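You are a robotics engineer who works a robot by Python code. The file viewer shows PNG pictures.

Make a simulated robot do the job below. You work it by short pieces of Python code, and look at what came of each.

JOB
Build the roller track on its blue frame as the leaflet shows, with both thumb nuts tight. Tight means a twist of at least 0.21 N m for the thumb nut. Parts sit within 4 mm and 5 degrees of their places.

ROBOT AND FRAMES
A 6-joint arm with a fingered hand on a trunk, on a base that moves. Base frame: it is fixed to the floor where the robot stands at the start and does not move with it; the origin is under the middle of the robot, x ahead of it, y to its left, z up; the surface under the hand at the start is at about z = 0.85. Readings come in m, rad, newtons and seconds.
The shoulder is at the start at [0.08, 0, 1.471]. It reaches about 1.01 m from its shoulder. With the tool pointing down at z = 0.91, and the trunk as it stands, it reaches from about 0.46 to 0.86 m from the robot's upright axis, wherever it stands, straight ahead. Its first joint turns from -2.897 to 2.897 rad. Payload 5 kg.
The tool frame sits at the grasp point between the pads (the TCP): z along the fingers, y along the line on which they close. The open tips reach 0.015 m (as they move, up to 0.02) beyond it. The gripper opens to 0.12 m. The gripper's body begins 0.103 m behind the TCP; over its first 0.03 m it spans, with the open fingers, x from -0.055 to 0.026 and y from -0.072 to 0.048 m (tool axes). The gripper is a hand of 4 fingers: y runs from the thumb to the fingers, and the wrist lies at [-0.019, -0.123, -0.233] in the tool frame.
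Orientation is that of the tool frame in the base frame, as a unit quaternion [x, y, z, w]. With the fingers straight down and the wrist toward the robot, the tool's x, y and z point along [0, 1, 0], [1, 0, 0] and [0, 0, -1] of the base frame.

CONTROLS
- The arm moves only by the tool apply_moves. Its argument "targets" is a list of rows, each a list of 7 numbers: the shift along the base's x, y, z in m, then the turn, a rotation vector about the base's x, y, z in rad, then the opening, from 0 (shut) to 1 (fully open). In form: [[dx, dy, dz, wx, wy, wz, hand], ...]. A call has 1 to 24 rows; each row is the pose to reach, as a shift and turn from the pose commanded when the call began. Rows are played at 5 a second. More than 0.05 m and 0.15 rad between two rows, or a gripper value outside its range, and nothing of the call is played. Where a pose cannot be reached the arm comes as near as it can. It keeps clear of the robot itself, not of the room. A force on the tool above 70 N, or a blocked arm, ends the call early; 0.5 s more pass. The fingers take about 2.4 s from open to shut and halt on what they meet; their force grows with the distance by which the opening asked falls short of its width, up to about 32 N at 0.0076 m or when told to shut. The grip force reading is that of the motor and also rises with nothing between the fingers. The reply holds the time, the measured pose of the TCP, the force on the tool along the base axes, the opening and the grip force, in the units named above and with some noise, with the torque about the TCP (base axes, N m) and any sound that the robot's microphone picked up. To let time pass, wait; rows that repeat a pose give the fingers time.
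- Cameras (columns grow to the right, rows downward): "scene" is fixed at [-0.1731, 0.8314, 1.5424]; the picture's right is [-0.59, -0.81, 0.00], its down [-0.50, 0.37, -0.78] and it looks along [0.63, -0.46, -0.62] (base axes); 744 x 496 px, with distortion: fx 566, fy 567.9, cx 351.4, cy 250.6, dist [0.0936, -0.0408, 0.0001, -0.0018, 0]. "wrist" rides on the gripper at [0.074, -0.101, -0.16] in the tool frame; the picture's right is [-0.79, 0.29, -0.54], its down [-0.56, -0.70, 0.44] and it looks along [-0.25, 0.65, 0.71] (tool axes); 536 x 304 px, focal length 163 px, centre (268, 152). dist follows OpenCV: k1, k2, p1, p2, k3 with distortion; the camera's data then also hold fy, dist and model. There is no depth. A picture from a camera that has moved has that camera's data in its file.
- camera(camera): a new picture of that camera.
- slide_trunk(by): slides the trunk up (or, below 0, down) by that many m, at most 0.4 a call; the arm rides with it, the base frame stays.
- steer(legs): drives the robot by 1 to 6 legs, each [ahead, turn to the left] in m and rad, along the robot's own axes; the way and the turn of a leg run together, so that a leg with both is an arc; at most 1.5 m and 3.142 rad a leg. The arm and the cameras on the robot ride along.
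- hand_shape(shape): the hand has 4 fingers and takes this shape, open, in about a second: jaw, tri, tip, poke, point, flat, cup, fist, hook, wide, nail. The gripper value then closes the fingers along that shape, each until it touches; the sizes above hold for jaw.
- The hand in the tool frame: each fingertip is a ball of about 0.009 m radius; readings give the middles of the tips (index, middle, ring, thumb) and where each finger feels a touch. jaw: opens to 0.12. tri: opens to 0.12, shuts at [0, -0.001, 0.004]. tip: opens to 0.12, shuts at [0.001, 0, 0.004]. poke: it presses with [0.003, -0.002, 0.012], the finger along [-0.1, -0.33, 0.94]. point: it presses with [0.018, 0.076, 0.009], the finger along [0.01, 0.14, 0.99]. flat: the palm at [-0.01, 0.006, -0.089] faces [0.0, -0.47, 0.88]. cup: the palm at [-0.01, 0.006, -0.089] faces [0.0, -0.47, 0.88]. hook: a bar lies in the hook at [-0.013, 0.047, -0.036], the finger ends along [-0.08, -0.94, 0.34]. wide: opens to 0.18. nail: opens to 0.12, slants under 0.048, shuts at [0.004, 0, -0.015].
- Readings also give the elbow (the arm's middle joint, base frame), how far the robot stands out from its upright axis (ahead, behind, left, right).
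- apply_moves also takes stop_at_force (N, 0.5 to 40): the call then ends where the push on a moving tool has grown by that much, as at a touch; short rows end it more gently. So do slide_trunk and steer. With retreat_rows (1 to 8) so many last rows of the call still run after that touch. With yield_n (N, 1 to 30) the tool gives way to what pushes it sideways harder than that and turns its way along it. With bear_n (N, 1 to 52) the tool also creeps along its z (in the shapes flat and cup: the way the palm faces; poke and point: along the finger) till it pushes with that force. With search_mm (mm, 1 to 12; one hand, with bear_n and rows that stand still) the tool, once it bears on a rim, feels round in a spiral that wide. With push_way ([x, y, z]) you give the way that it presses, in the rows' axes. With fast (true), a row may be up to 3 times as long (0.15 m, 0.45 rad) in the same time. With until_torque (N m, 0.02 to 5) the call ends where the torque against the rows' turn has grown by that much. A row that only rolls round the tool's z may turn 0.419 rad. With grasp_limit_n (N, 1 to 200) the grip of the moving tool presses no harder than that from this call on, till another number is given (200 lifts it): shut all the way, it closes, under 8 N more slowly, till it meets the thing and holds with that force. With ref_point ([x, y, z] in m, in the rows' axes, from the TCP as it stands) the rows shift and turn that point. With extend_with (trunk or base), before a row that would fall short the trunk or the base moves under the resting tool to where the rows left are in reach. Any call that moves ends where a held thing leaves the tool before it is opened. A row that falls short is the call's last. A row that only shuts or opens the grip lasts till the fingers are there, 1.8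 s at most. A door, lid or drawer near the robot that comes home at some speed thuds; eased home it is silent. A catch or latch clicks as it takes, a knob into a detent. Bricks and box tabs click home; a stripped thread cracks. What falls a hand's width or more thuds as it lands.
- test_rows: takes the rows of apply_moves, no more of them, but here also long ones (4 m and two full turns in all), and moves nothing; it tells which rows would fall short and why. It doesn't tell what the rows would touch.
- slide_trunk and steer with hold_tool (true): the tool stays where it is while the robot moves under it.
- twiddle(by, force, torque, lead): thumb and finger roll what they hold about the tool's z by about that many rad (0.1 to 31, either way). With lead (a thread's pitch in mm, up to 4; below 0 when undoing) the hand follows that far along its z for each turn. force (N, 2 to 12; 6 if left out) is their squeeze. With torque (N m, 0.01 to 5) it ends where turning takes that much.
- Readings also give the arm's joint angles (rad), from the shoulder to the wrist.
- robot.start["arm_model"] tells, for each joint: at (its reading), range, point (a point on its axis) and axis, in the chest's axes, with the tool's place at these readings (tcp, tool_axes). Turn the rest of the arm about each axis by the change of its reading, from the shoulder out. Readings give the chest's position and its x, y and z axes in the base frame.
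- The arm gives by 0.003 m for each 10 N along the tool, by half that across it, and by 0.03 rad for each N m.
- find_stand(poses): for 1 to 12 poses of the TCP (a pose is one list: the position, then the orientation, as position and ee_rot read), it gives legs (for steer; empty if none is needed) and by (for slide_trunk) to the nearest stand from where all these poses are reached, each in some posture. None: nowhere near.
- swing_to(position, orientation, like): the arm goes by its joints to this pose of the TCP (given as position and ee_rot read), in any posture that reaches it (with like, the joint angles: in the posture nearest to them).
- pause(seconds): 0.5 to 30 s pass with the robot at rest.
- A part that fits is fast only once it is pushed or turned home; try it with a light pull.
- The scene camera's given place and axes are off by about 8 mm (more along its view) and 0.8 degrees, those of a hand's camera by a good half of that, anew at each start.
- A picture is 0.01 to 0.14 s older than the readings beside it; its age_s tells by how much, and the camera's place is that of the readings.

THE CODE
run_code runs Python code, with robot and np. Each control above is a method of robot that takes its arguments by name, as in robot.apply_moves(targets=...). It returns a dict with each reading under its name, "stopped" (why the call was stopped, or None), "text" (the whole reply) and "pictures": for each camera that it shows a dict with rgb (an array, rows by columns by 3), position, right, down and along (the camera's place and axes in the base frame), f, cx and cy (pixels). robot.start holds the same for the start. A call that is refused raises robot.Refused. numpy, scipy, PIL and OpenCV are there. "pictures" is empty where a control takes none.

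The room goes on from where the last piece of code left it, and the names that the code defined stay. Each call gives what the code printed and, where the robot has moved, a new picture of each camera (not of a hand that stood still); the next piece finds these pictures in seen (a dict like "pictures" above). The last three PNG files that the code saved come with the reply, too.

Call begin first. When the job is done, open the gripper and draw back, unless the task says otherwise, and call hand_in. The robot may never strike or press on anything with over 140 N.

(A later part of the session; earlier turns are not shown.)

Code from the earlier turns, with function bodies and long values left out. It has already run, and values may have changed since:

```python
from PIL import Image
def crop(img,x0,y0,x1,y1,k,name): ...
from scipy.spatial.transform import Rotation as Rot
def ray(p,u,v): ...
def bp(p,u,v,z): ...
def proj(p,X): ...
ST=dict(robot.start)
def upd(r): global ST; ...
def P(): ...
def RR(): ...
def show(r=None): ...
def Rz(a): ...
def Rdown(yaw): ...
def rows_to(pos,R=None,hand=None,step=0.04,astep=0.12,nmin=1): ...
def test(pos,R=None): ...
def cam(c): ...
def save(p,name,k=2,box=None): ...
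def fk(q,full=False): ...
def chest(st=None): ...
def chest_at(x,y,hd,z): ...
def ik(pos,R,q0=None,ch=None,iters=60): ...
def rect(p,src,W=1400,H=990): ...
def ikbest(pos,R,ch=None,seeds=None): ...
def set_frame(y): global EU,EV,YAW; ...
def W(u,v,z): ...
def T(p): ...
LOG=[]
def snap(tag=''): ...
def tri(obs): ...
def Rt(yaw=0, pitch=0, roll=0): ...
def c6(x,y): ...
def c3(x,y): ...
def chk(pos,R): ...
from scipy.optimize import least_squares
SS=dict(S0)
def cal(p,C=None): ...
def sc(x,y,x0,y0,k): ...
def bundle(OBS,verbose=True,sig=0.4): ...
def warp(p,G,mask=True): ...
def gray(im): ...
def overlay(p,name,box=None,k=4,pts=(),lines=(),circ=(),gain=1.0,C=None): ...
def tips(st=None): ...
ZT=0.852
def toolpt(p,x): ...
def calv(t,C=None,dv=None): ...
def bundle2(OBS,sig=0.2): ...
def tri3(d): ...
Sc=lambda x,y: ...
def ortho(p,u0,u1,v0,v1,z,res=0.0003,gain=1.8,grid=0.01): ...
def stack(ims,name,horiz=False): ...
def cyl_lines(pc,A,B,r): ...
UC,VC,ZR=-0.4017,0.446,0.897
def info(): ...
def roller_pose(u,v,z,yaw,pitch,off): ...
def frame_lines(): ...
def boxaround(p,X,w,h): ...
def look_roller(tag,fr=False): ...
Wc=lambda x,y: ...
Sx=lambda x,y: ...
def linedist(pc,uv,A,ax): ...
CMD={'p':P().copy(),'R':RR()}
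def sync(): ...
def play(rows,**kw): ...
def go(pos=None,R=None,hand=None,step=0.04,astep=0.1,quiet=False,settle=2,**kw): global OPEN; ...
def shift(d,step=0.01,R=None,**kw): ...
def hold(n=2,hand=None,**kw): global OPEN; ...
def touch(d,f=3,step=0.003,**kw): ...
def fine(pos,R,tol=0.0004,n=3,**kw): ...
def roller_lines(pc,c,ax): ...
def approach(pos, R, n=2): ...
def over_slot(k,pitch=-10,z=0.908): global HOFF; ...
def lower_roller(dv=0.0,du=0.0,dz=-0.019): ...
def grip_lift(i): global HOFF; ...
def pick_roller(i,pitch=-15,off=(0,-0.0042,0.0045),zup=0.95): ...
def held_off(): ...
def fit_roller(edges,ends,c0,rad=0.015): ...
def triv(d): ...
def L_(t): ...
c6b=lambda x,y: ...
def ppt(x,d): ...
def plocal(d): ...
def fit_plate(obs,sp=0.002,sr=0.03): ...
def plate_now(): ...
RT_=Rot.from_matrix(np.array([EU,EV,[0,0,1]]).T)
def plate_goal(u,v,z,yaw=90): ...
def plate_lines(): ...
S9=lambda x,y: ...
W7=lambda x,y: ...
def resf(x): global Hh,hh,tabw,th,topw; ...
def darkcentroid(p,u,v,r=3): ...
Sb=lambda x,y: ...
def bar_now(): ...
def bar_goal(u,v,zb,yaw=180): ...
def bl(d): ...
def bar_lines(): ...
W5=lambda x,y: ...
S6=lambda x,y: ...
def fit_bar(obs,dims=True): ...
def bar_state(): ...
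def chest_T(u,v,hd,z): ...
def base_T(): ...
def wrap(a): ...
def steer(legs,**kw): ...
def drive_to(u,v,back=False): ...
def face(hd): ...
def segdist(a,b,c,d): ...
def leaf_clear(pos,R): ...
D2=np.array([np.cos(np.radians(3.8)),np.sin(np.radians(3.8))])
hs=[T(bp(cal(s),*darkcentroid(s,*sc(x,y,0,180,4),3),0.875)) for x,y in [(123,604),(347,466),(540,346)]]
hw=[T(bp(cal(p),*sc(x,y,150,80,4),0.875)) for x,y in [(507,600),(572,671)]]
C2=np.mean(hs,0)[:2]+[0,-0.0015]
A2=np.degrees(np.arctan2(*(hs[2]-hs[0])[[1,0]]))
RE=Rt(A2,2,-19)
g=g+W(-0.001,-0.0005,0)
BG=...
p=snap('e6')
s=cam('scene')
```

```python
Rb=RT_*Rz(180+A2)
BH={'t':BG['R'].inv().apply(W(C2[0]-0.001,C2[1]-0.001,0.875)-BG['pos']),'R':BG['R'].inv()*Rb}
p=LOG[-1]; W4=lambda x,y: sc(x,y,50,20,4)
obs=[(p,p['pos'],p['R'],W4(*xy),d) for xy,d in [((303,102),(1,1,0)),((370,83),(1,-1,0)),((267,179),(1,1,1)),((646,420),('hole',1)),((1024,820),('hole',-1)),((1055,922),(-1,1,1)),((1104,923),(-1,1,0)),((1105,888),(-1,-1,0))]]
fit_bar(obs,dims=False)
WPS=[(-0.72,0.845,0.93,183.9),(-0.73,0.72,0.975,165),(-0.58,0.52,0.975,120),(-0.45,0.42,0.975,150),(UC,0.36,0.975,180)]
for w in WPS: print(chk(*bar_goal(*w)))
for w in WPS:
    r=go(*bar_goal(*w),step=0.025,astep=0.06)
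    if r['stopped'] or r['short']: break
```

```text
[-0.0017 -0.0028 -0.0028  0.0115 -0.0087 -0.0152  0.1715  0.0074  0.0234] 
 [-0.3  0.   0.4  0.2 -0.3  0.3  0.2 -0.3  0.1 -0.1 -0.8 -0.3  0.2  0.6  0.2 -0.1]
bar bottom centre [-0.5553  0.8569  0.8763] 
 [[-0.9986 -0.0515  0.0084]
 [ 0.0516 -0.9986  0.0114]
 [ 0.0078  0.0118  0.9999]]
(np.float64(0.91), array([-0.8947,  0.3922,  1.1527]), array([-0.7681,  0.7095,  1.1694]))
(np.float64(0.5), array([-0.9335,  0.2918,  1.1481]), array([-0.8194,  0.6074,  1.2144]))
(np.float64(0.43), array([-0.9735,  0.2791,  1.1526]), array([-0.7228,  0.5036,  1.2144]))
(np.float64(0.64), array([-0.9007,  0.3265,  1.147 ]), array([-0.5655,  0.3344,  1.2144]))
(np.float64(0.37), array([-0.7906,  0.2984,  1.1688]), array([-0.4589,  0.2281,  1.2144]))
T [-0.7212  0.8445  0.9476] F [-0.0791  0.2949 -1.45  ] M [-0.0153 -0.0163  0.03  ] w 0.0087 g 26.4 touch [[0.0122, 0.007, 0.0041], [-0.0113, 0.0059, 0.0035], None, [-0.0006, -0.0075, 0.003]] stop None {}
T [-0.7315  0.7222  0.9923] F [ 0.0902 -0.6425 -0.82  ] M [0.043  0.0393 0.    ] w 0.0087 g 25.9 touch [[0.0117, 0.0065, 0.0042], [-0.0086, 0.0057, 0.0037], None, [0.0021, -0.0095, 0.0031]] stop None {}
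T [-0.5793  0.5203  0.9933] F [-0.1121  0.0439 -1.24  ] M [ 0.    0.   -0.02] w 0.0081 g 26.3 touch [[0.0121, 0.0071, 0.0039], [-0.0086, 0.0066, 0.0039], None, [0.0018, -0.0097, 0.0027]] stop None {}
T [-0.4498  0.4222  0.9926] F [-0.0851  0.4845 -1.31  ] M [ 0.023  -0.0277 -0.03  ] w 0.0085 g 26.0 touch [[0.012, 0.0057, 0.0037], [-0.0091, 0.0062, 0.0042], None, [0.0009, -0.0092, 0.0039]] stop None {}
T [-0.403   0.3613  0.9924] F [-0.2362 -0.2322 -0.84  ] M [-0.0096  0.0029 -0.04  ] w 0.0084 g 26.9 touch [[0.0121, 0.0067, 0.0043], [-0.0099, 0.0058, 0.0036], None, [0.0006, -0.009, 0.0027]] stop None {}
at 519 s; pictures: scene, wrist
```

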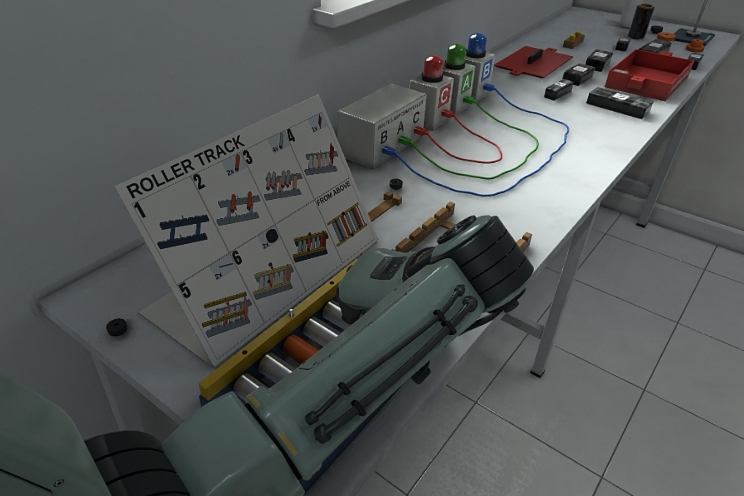

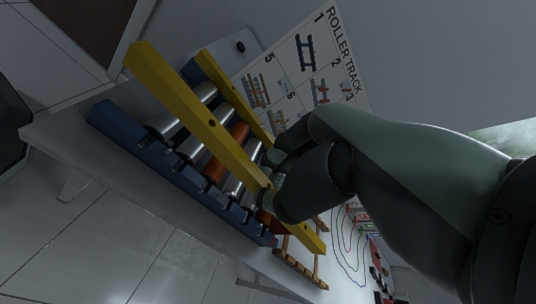

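```python
print(chk(*bar_goal(UC,0.36,0.975,0)),chk(*bar_goal(UC,0.36,0.897,0)))
go(*bar_goal(UC,0.357,0.962),step=0.008,quiet=True); hold(2); sync()
go(*bar_goal(UC,0.357,0.945),step=0.006,stop_at_force=3); hold(3); sync(); bar_state()
def avgsnap(tag,n=4):
    ps=[snap(tag) for _ in range(n)]
    q=dict(ps[-1]); q['rgb']=np.mean([x['rgb'].astype(float) for x in ps],0).round().astype(np.uint8)
    for k in ('position','right','down','along'): q[k]=np.mean([x[k] for x in ps],0)
    LOG.append(q); return q
p=avgsnap('e7')
overlay(p,'a.png',(70,30,230,190),7,gain=2.5); overlay(p,'b.png',(200,140,360,280),7,gain=2.5)
overlay(p,'c.png',(60,20,360,290),4,gain=2.5,lines=frame_lines()[:2]+bar_lines())
```

```text
(np.float64(-0.03), array([-0.6724,  0.3974,  1.2386]), array([-0.3446,  0.4919,  1.2143])) (np.float64(0.21), array([-0.6521,  0.4033,  1.2572]), array([-0.3446,  0.4919,  1.1363]))
T [-0.4012  0.3594  0.9648] F [-0.1461  0.3149 -1.49  ] M [0. 0. 0.] w 0.0084 g 25.6 touch [[0.012, 0.0066, 0.0045], [-0.01, 0.0057, 0.0042], None, [0.0015, -0.009, 0.0032]] stop None {}
bar bottom [-0.4004  0.3578  0.9463] yaw -0.31 tilt 0.25 roll 0.01
at 523 s; pictures: scene, wrist, a.png, b.png, c.png
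```

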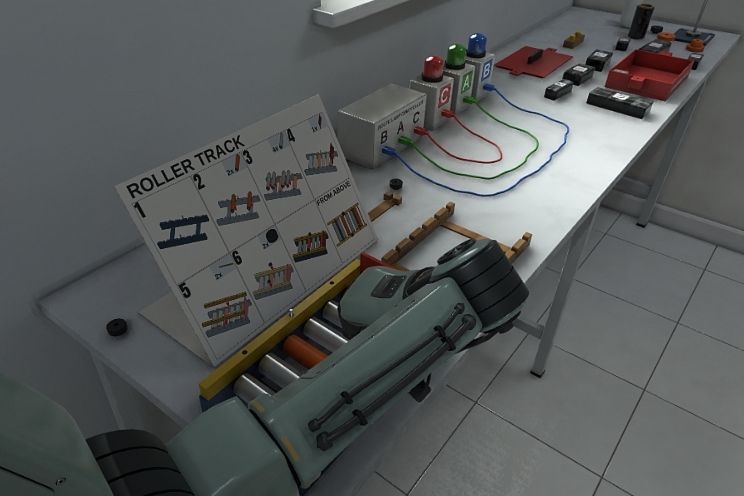

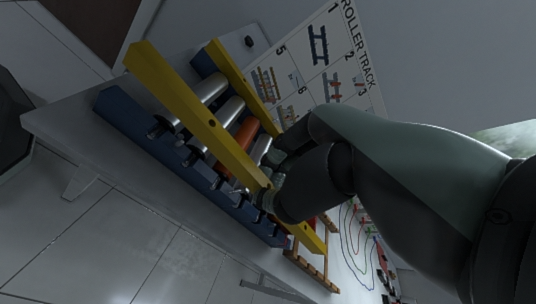

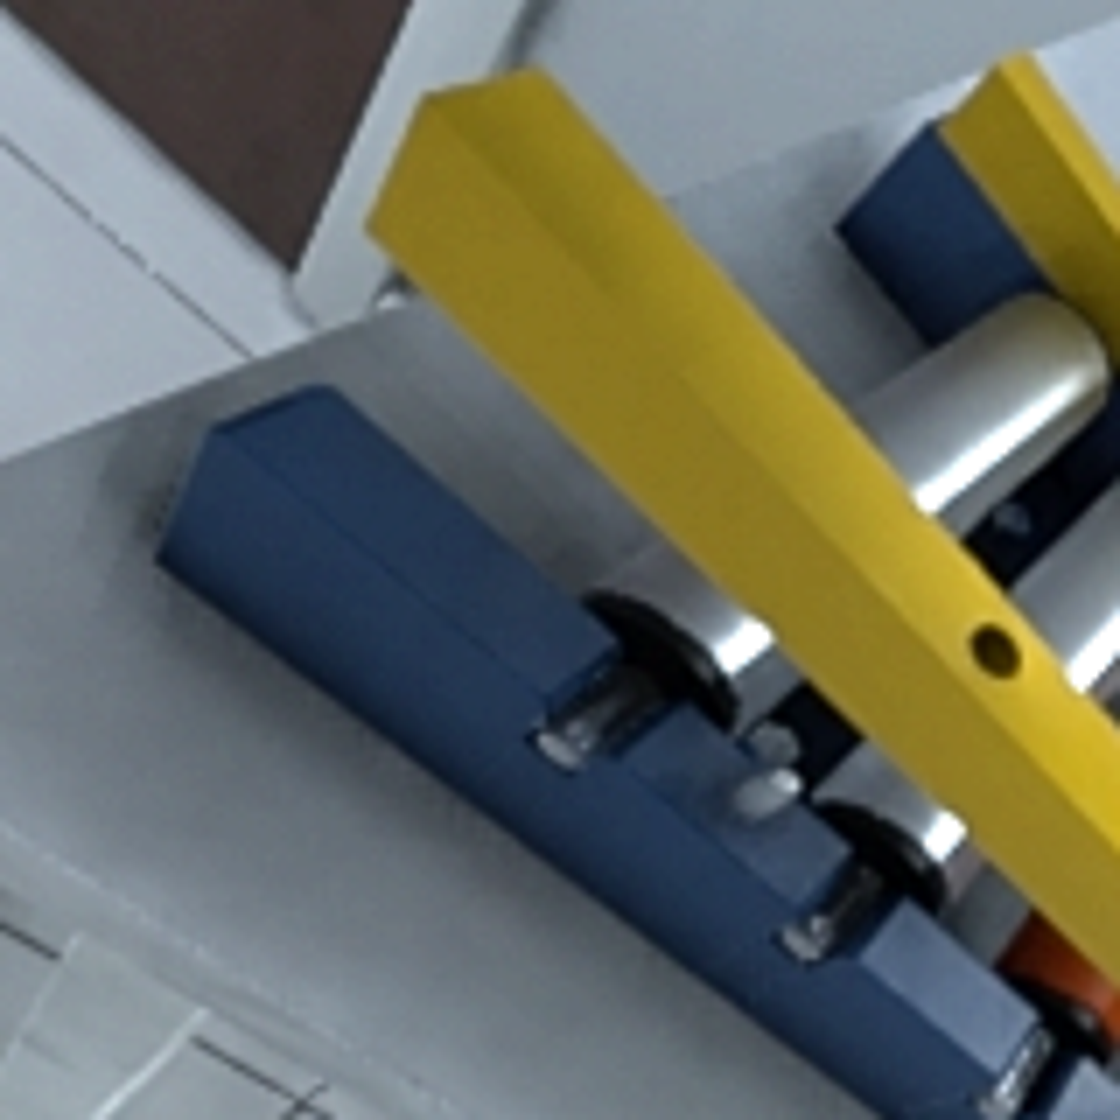

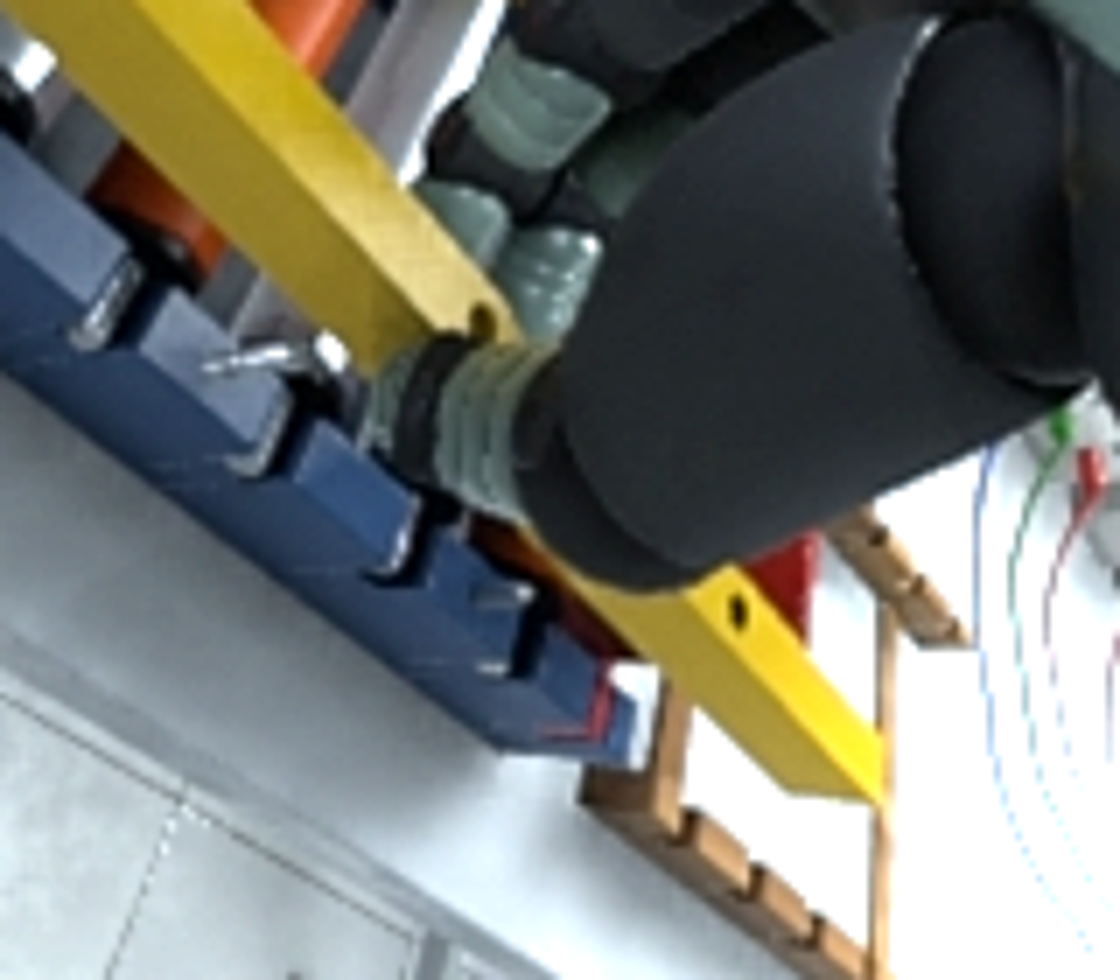

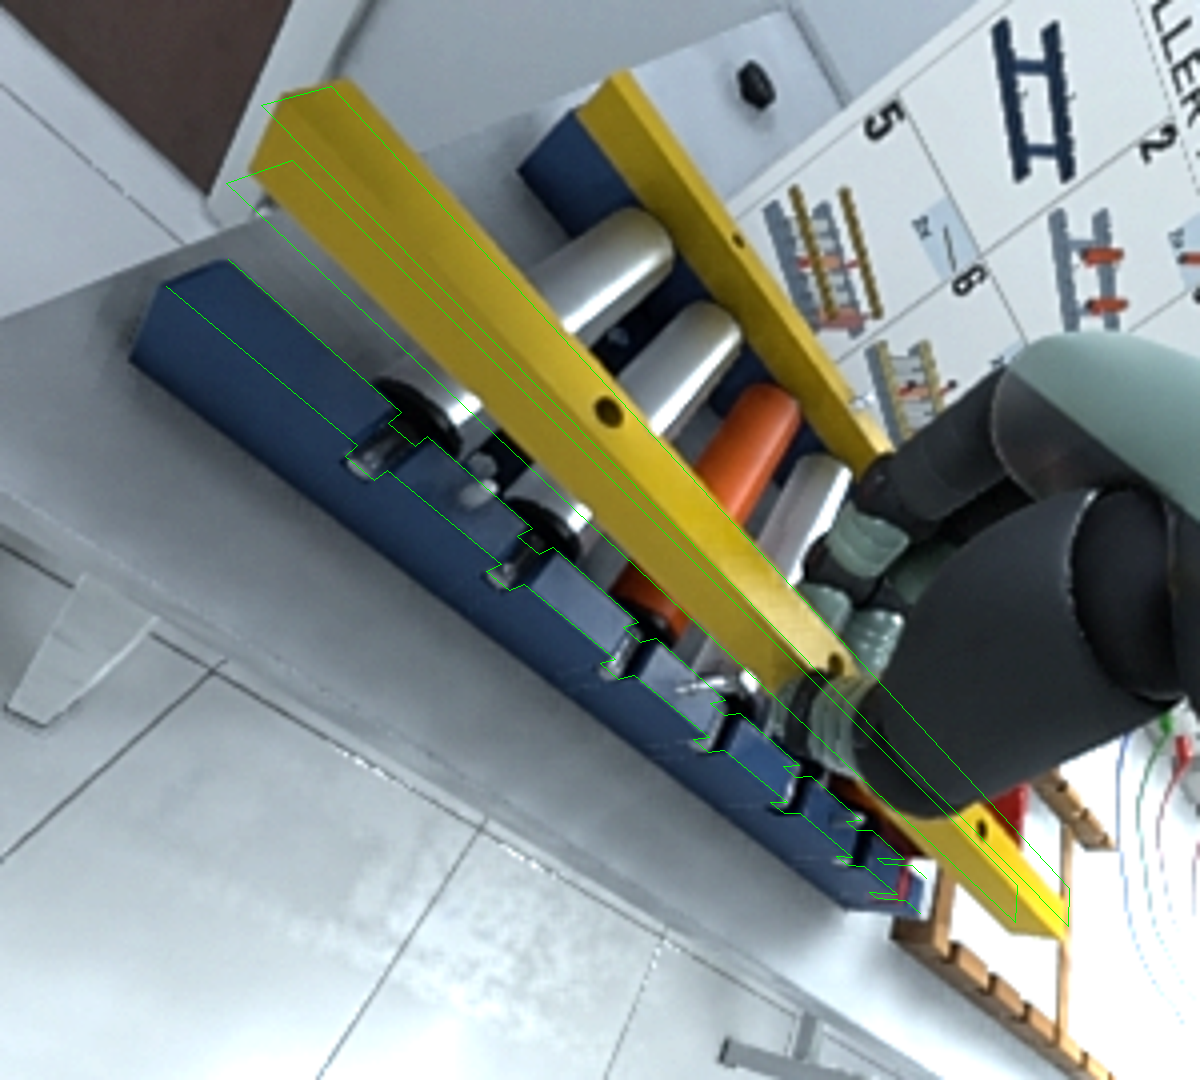

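```python
A7=lambda x,y: sc(x,y,70,30,7); B7=lambda x,y: sc(x,y,200,140,7)
for X,uv in [(W(-0.5757,0.352,ZR),A7(210,430)),(W(-0.5757,0.368,ZR),A7(325,383)),(W(-0.5757,0.352,ZT),A7(155,557)),(W(UC-0.096,0.36,0.912),A7(787,783)),(W(UC,0.36,ZR),B7(210,368)),(W(UC+0.096,0.36,0.912),B7(522,595)),(W(-0.2277,0.352,ZT),B7(500,752)),(W(-0.2277,0.352,ZR),B7(632,765)),(W(-0.5757,0.524,ZT),A7(835,230)),(W(-0.5757,0.524,ZR),A7(935,122))]:
    print(T(X),proj(cal(p),X)[0]-uv)
print('stud top px',(proj(cal(p),W(UC,0.36,0.931))[0]+.5-[200,140])*7)
obs=[(p,p['pos'],p['R'],uv,d) for uv,d in [(A7(422,96),(1,1,0)),(A7(538,65),(1,-1,0)),(A7(365,228),(1,1,1)),(darkcentroid(p,*A7(996,652),5),('hole',1)),(darkcentroid(p,*B7(738,611),3),('hole',-1)),(B7(483,324),('hole',0)),(B7(790,793),(-1,1,1)),(B7(882,805),(-1,1,0)),(B7(884,742),(-1,-1,0))]]
fit_bar(obs,dims=False); bar_state()
# cross-check of the method on the first bar, seated
BH2=dict(BH); q=[x for x in LOG if x['tag']=='b8'][-1]
ob1=[(W5(*xy),d) for xy,d in [((62,151),(1,1,0)),((131,112),(1,-1,0)),((77,237),(1,1,1)),((469,354),('hole',1)),((1130,754),('hole',-1)),((1243,899),(-1,1,1)),((1319,890),(-1,1,0)),((1315,843),(-1,-1,0))]]
f=lambda x:np.concatenate([proj(cal(q),W(*x[:3])+(RT_*Rz(180)*Rot.from_rotvec(x[3:])).apply(bl(d)))[0]-uv for uv,d in ob1])
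s_=least_squares(f,[UC,0.532,0.92,0,0,0],x_scale=0.01); print('bar1 wrist-only',s_.x,np.round(s_.fun,1))
```

```text
[-0.5757  0.352   0.897 ] [1.5539 0.2347]
[-0.5757  0.368   0.897 ] [0.7511 0.1844]
[-0.5757  0.352   0.852 ] [1.2617 1.78  ]
[-0.4977  0.36    0.912 ] [-0.0084 -0.2073]
[-0.4017  0.36    0.897 ] [ 0.7994 -0.312 ]
[-0.3057  0.36    0.912 ] [ 0.6398 -0.7054]
[-0.2277  0.352   0.852 ] [ 0.1075 -0.613 ]
[-0.2277  0.352   0.897 ] [-0.0791 -0.8916]
[-0.5757  0.524   0.852 ] [-0.1575  0.5922]
[-0.5757  0.524   0.897 ] [-0.7564  0.3973]
stud top px [331.917  344.2029]
[ 0.0018 -0.0001  0.0006 -0.0382  0.0021 -0.035   0.1715  0.0074  0.0234] 
 [-0.3 -0.1  0.5  0.2 -0.1 -0.1  0.  -0.1  0.2 -0.2 -0.2  0.2 -0.4  0.1 -0.1  0.3  0.3 -0.3]
bar bottom centre [-0.4018  0.3586  0.9452] 
 [[-0.9996  0.0296  0.003 ]
 [-0.0297 -0.9988 -0.0379]
 [ 0.0019 -0.038   0.9993]]
bar bottom [-0.4018  0.3586  0.9452] yaw 1.69 tilt 0.17 roll -2.17
bar1 wrist-only [-0.4033  0.531   0.9203 -0.0107 -0.0061  0.0052] [-0.1  0.  -0.   0.4  0.1 -0.8  0.1  0.4 -0.2 -0.1  0.8 -0.   0.   0.8 -0.5 -0.8]
at 523 s; pictures: none, as the robot has not moved
```

```python
TU,TV=-0.4027,0.3595
go(*bar_goal(TU,TV,0.943),step=0.003,astep=0.02,quiet=True); hold(2); sync()
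go(*bar_goal(TU,TV,0.936),step=0.003,quiet=True); approach(*bar_goal(TU,TV,0.936),n=3); bar_state()
r=touch([0,0,-0.016],3,0.001); hold(3); info(); bar_state()
p=avgsnap('e8',2)
overlay(p,'a.png',(60,20,360,290),4,gain=2.5,lines=bar_lines()[:1])
```

```text
bar bottom [-0.4044  0.358   0.9353] yaw -0.18 tilt 0.35 roll -0.06
T [-0.4024  0.3606  0.9392] F [ 0.2204 -0.0657 -1.56  ] M [-0.0029 -0.0096  0.    ] w 0.0081 g 26.0 touch [[0.0126, 0.0061, 0.0052], [-0.0109, 0.0065, 0.0047], None, [0.0007, -0.0088, 0.0034]] stop None {}
bar bottom [-0.403   0.359   0.9196] yaw -0.18 tilt 0.35 roll -0.06
at 535 s; pictures: scene, wrist, a.png
```

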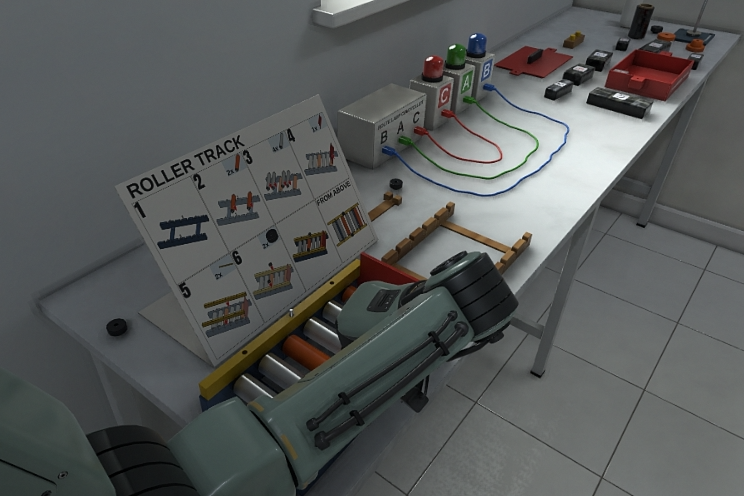

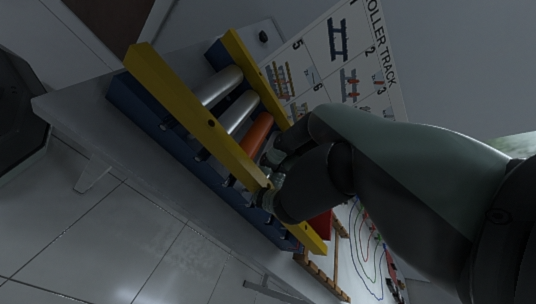

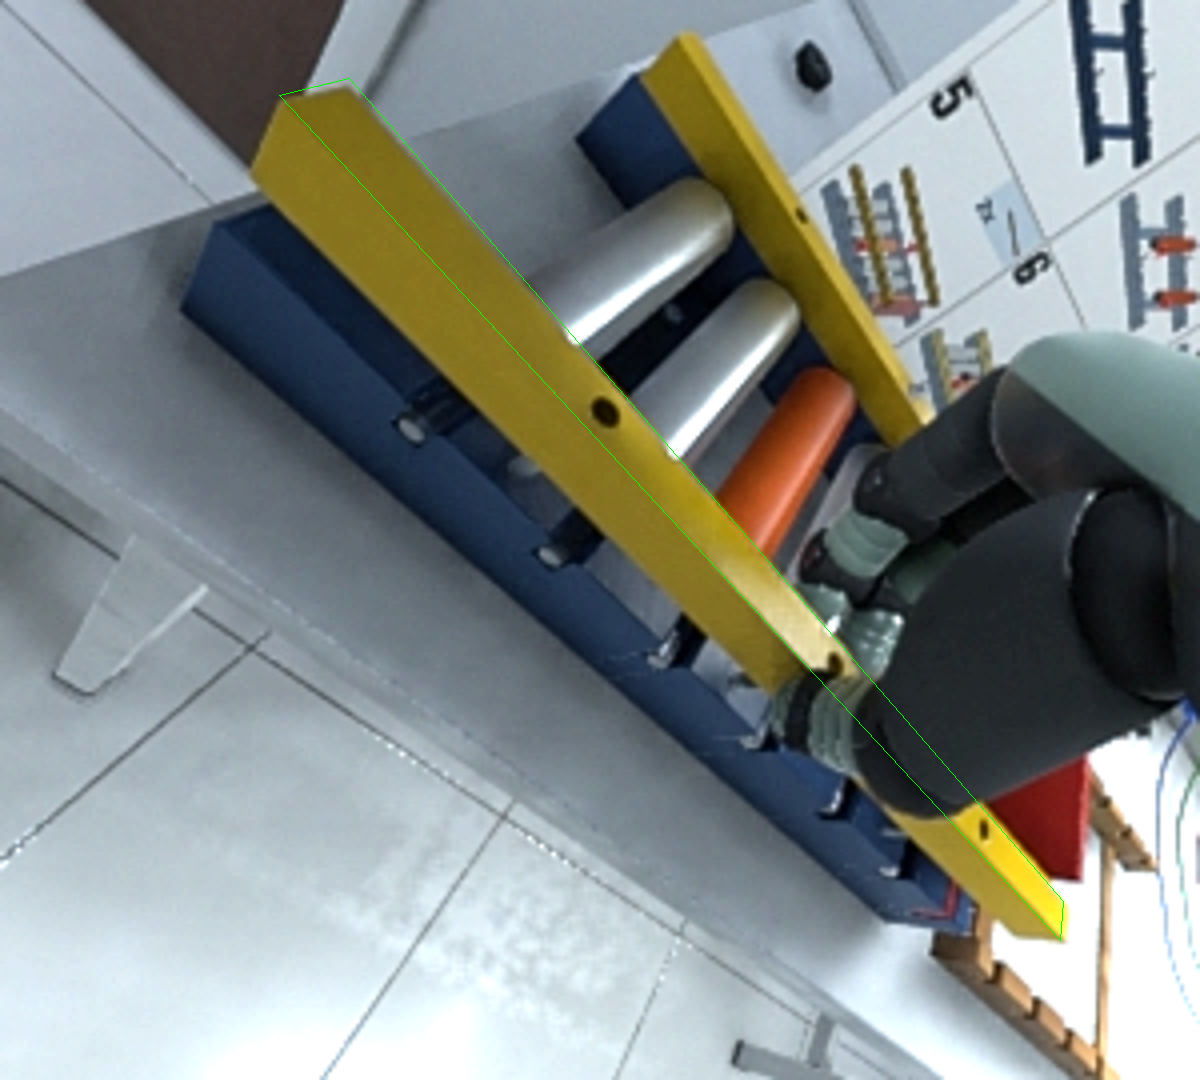

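```python
C4=lambda x,y: sc(x,y,60,20,4)
obs=[(p,p['pos'],p['R'],uv,d) for uv,d in [(C4(281,97),(1,1,0)),(C4(347,83),(1,-1,0)),(C4(250,173),(1,1,1)),(darkcentroid(p,*C4(605,412),5),('hole',1)),(darkcentroid(p,*C4(984,829),3),('hole',-1)),(C4(835,664),('hole',0)),(C4(1015,935),(-1,1,1)),(C4(1066,941),(-1,1,0)),(C4(1067,905),(-1,-1,0))]]
fit_bar(obs,dims=False); b=bar_state()
go(*bar_goal(b[0],b[1],0.917),step=0.002,astep=0.01,quiet=True); hold(2); info(); bar_state()
r=touch([0,0,-0.010],4,0.001); hold(3); info(); b=bar_state()
if not r['stopped']:
    r=touch([0,0,-0.013],5,0.001); hold(3); info(); b=bar_state()
p=avgsnap('e9',2)
overlay(p,'a.png',(60,20,360,290),4,gain=2.5)
```

```text
[ 0.0002  0.0001 -0.0004  0.0021  0.0126 -0.0042  0.1715  0.0074  0.0234] 
 [-0.4  0.4  0.3 -0.2 -0.3  0.3  0.4 -0.5 -0.1 -0.1 -0.2  0.3 -0.6  0.   0.2  0.4  0.5 -0.3]
bar bottom centre [-0.403  0.359  0.92 ] 
 [[-1.      0.001  -0.0065]
 [-0.001  -1.      0.001 ]
 [-0.0065  0.001   1.    ]]
bar bottom [-0.403  0.359  0.92 ] yaw 0.06 tilt -0.38 roll 0.06
T [-0.4023  0.3626  0.9368] F [ 0.1853 -0.2535 -1.34  ] M [0.0153 0.0163 0.    ] w 0.0081 g 25.8 touch [[0.013, 0.0079, 0.0046], [-0.01, 0.0063, 0.0037], None, [0.0001, -0.0089, 0.0027]] stop None {}
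bar bottom [-0.4029  0.3611  0.9176] yaw 0.06 tilt -0.38 roll 0.06
T [-0.402   0.362   0.9269] F [-1.2992 -0.3327 -0.95  ] M [-0.0124 -0.0067 -0.01  ] w 0.0084 g 26.0 touch [[0.0121, 0.0071, 0.0042], [-0.0108, 0.0059, 0.004], None, [0.0002, -0.0093, 0.0032]] stop None {}
bar bottom [-0.4026  0.3605  0.9077] yaw 0.06 tilt -0.38 roll 0.06
  !! stopped in row 12: the force on the tool changed by as much as was asked; the commanded pose now lies on the row's line, as far along as the tool got
T [-0.4028  0.3621  0.9177] F [-0.0903  0.1521  0.36  ] M [ 0.0306  0.0326 -0.06  ] w 0.0082 g 26.1 touch [[0.0128, 0.0069, 0.0035], [-0.0111, 0.0061, 0.0039], None, [0.0011, -0.0093, 0.0035]] stop None {}
bar bottom [-0.4034  0.3605  0.8985] yaw 0.22 tilt -0.54 roll 0.05
at 543 s; pictures: scene, wrist, a.png
```

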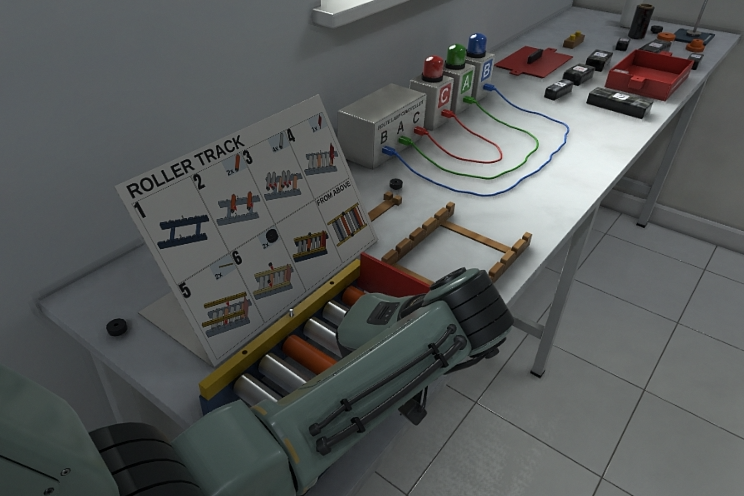

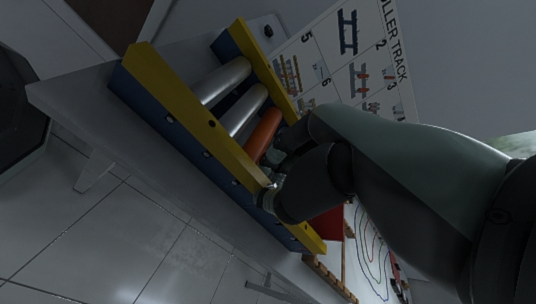

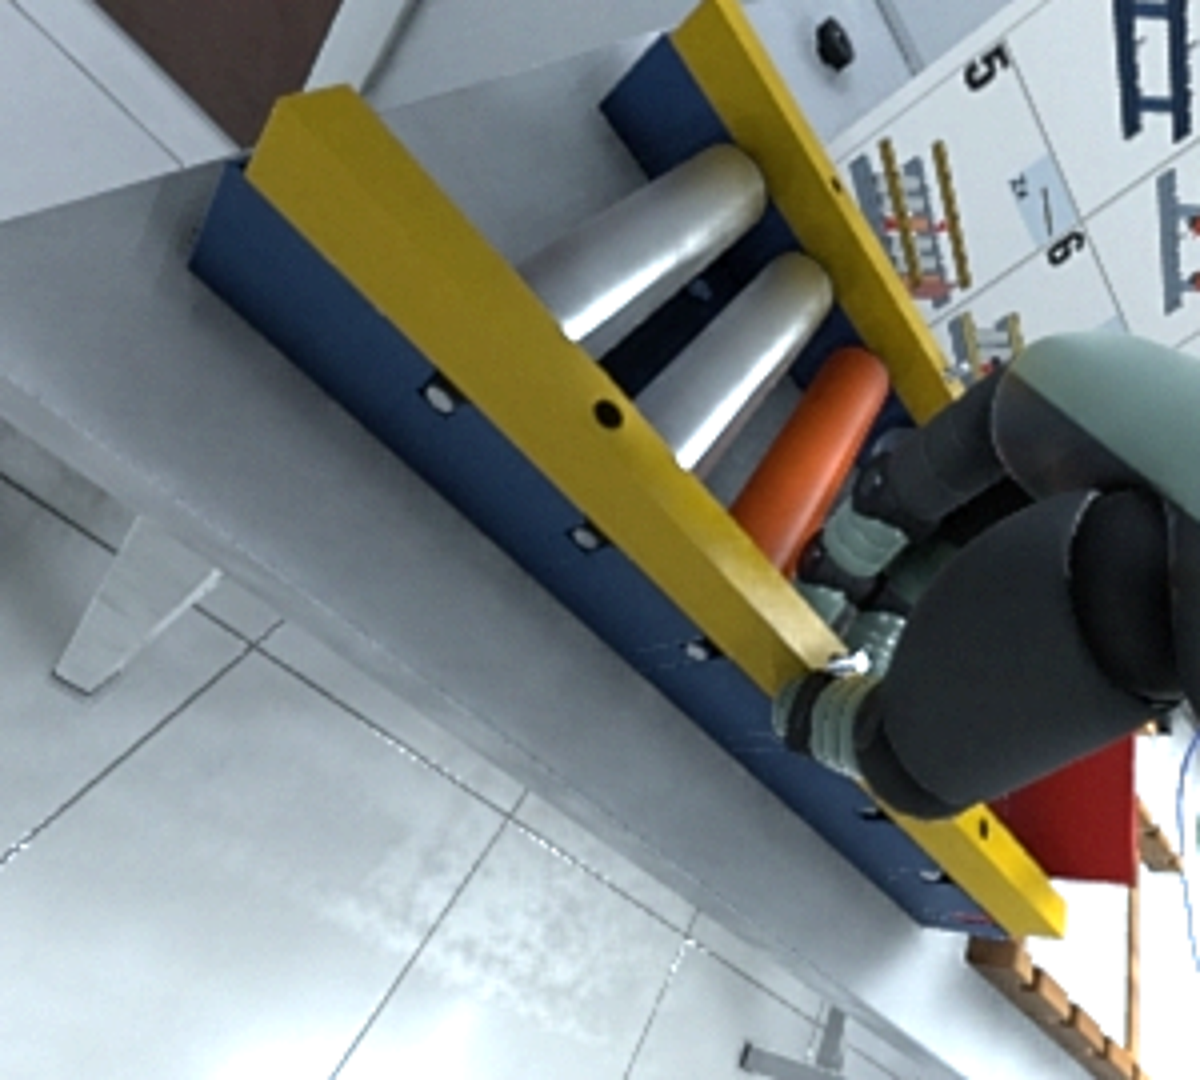

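```python
hold(1,0.17); hold(2); info(); shift([0,0,0.015],step=0.005,quiet=True); shift([0,0,0.06],step=0.015)
go(W(-0.50,0.45,1.0),Rt(-50,0),quiet=True)
go(W(-0.60,0.68,0.96),Rt(-65,0))
p=avgsnap('n3',2); overlay(p,'a.png',(150,80,330,230),7,gain=2.5)
s=cam('scene'); overlay(s,'b.png',(180,230,470,496),4,gain=1.8)
print(triv(dict(e4=sc(419,881,100,40,4),e5=sc(537,734,50,20,3),e1=sc(160,665,150,80,4),e2=sc(450,800,150,80,4),S=sc(336,628,60,220,6))))
```

```text
T [-0.4028  0.362   0.9177] F [0.4252 0.0611 0.41  ] M [ 0.0383 -0.0114  0.03  ] w 0.0226 g 0.0 touch None stop None {}
T [-0.4023  0.3618  0.9938] F [0.6    0.3324 0.15  ] M [ 0.0124  0.0067 -0.01  ] w 0.0226 g 0.1 touch None stop None {}
T [-0.5997  0.6788  0.9599] F [-0.4599 -0.4577 -0.42  ] M [-0.0287  0.0086 -0.01  ] w 0.0226 g 0.1 touch None stop None {}
(array([-0.5564,  0.7714,  0.8703]), np.float64(1.4))
at 555 s; pictures: scene, wrist, a.png, b.png
```

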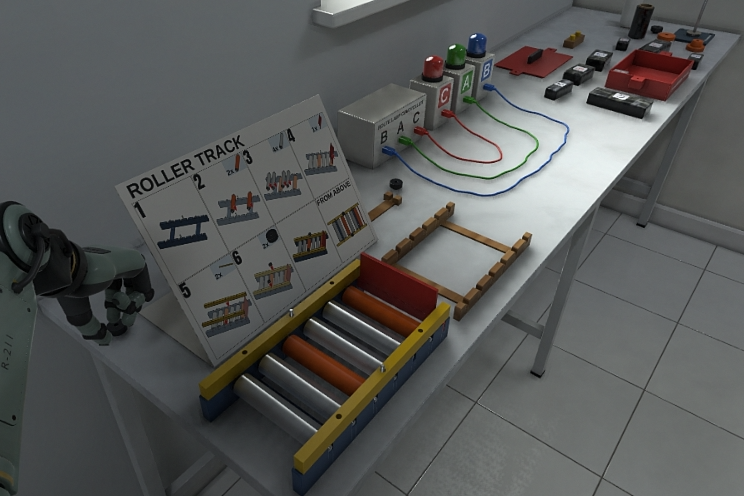

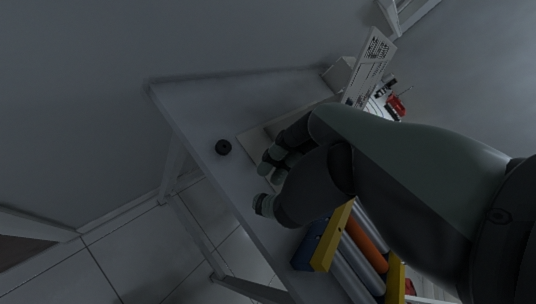

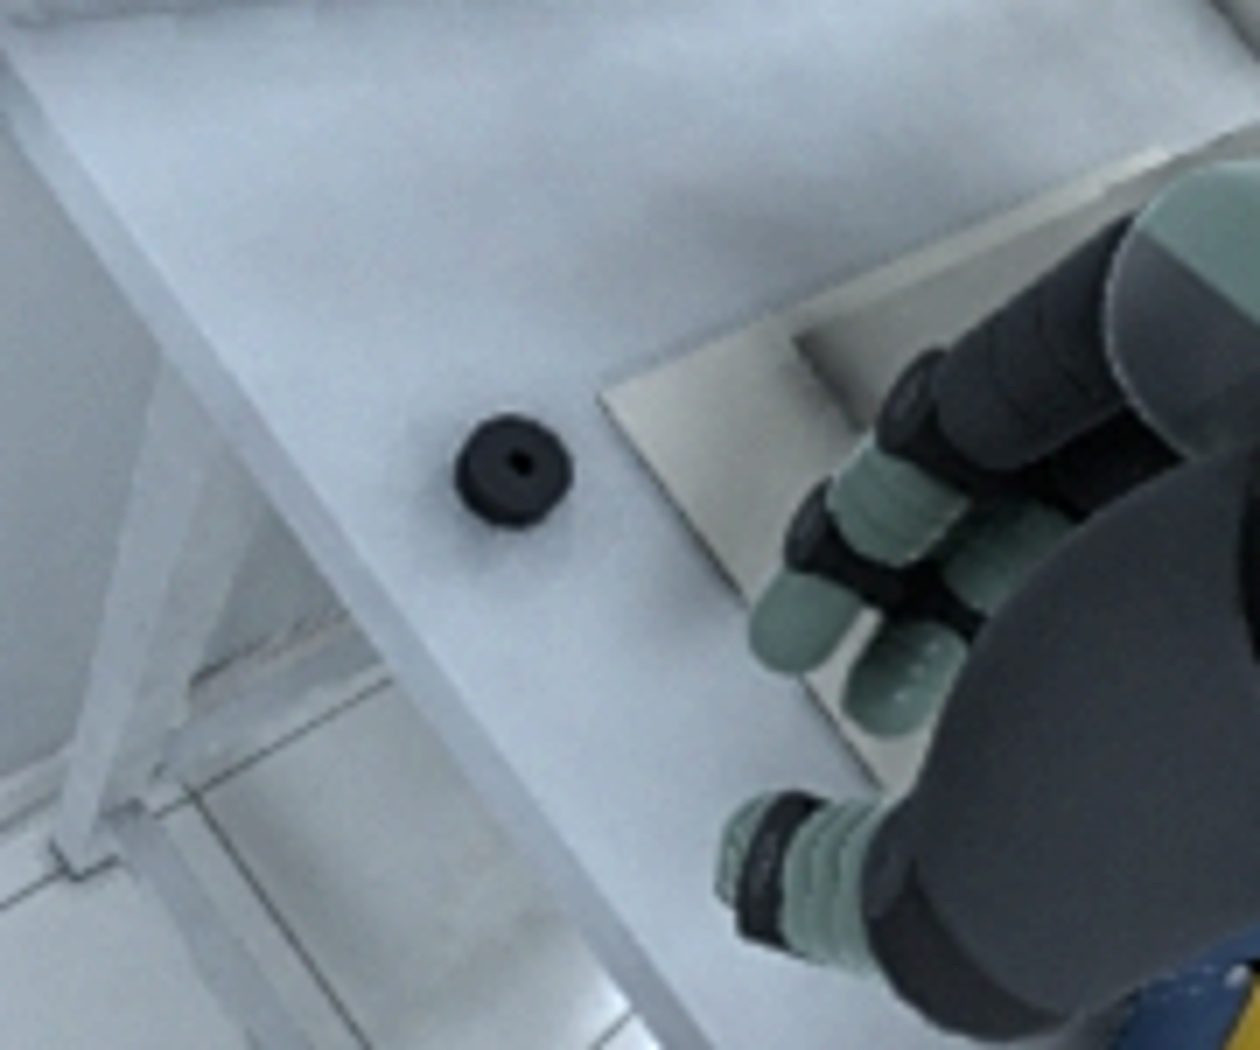

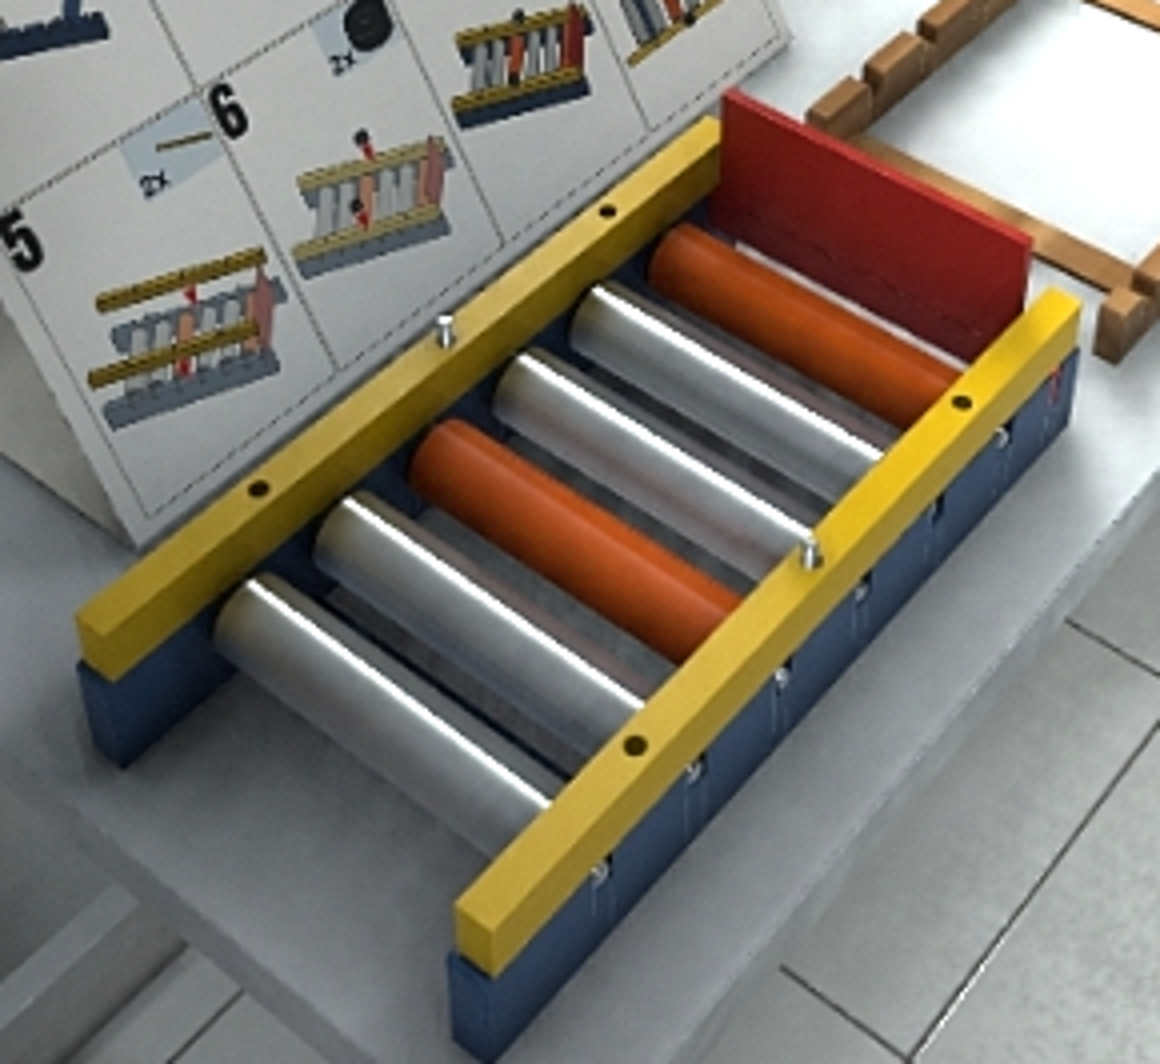

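```python
def ring(c,r,n=37): th=np.linspace(0,2*np.pi,n); return c+r*(np.outer(np.cos(th),EU)+np.outer(np.sin(th),EV))
def G_(t): return [p for p in LOG if p['tag']==t][-1]
print(triv(dict(e4=sc(419,881,100,40,4),e5=sc(537,734,50,20,3),e1=sc(160,665,150,80,4),e2=sc(450,800,150,80,4),n3=sc(519,461,150,80,7))))
N1=W(-0.5564,0.7714,0.8695)
ims=[]
for q,c in [(G_('e2'),N1),(G_('e4'),N1),(G_('e5'),N1),(SS,N1),(G_('b4'),W(0.0975,0.6805,0.869)),(SS,W(0.0975,0.6805,0.869))]:
    w=80 if q['tag']=='b4' else (48 if q['tag']!='S' else 32)
    ims.append(overlay(q,None,boxaround(q,c-[0,0,0.007],w,w),480/w,gain=3 if q['tag']!='b4' else 1.5,lines=[ring(c,0.016),ring(c-[0,0,0.012],0.016)]))
o=Image.new('RGB',(1440,960))
for i,im in enumerate(ims): o.paste(im,(480*(i%3),480*(i//3)))
o.save('a.png')
```

```text
(array([-0.5577,  0.7711,  0.8713]), np.float64(1.4))
at 555 s; pictures: a.png
```

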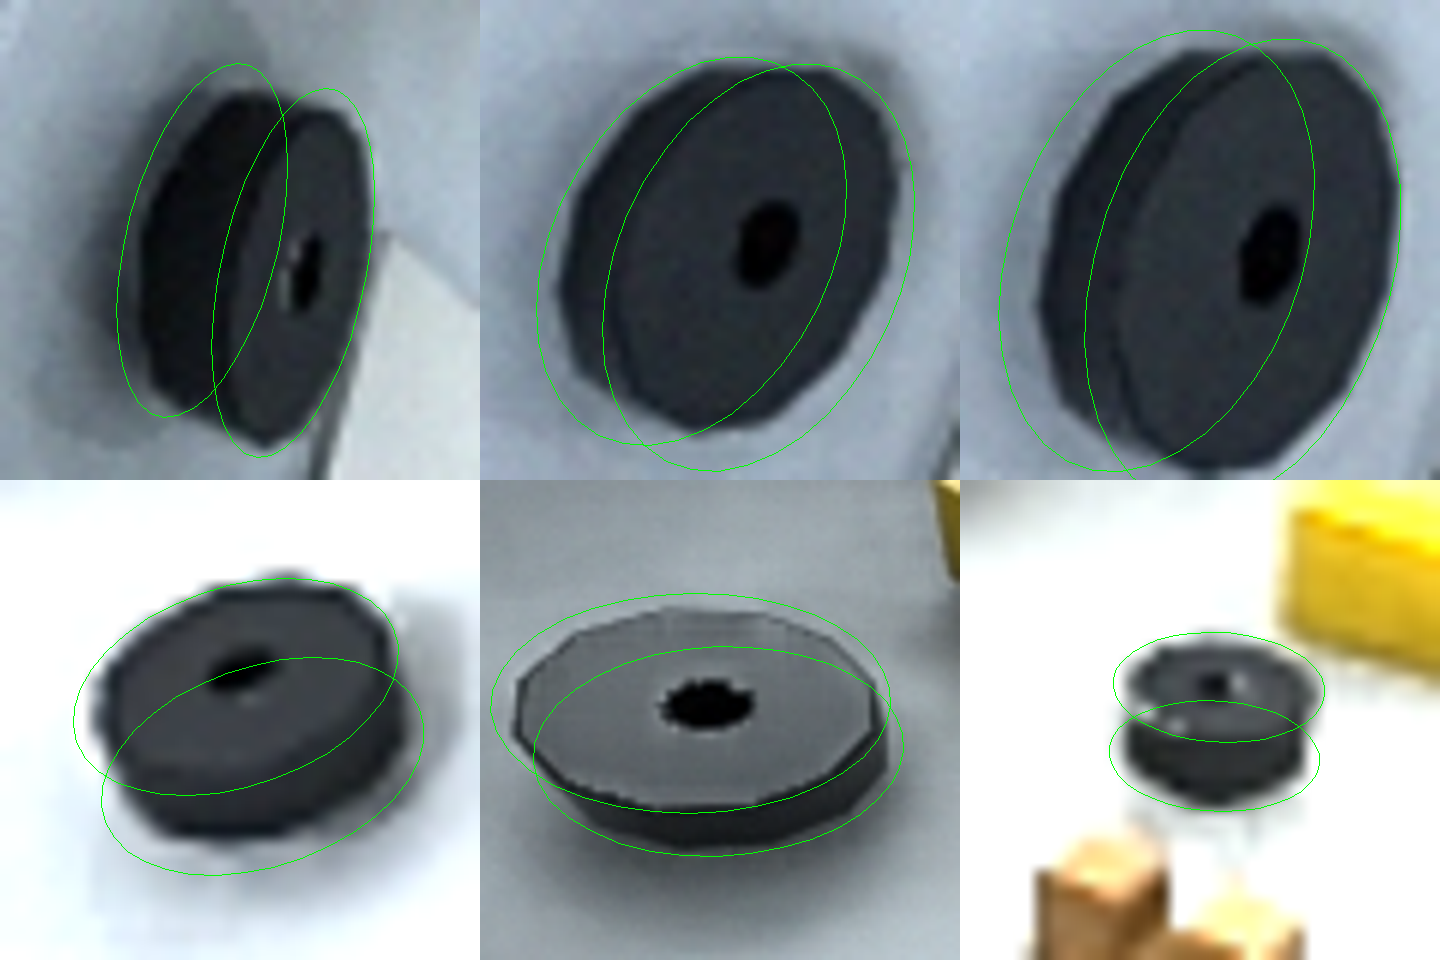

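```python
def nut_outline(q,c,z):
    im=np.array(ortho(q,c[0]-0.025,c[0]+0.025,c[1]-0.025,c[1]+0.025,z,0.0001,3.0,grid=None)); return Image.fromarray(im)
stack([nut_outline(G_(t),(-0.5564,0.7714),0.870) for t in ('e5','e4','e6')],'c.png',True)
go(W(-0.61,0.72,0.95),Rt(-55,0),quiet=True)
r=upd(robot.hand_shape(shape='tip')); hold(1,0.36); hold(2); sync()
RN=Rt(-55,0); g=W(-0.5564,0.7714,0.8695)
print(leaf_clear(g,RN))
go(g+[0,0,0.05],RN,step=0.02,quiet=True); hold(2); sync()
go(g+[0,0,0.03],RN,step=0.008,quiet=True); approach(g+[0,0,0.03],RN); info()
p=avgsnap('n4',2); overlay(p,'a.png',(200,130,330,250),8,gain=3,lines=[ring(N1,0.015)])
s=cam('scene'); overlay(s,'b.png',(20,230,200,380),6,gain=2.2)
```

```text
marg 1.11 wrist 0.145 forearm 0.145 hand 0.085
T [-0.5559  0.773   0.8995] F [-0.1554  0.1089  0.06  ] M [ 0.0039 -0.022   0.01  ] w 0.0431 g 0.2 touch None stop None {}
at 566 s; pictures: scene, wrist, c.png, a.png, b.png
```

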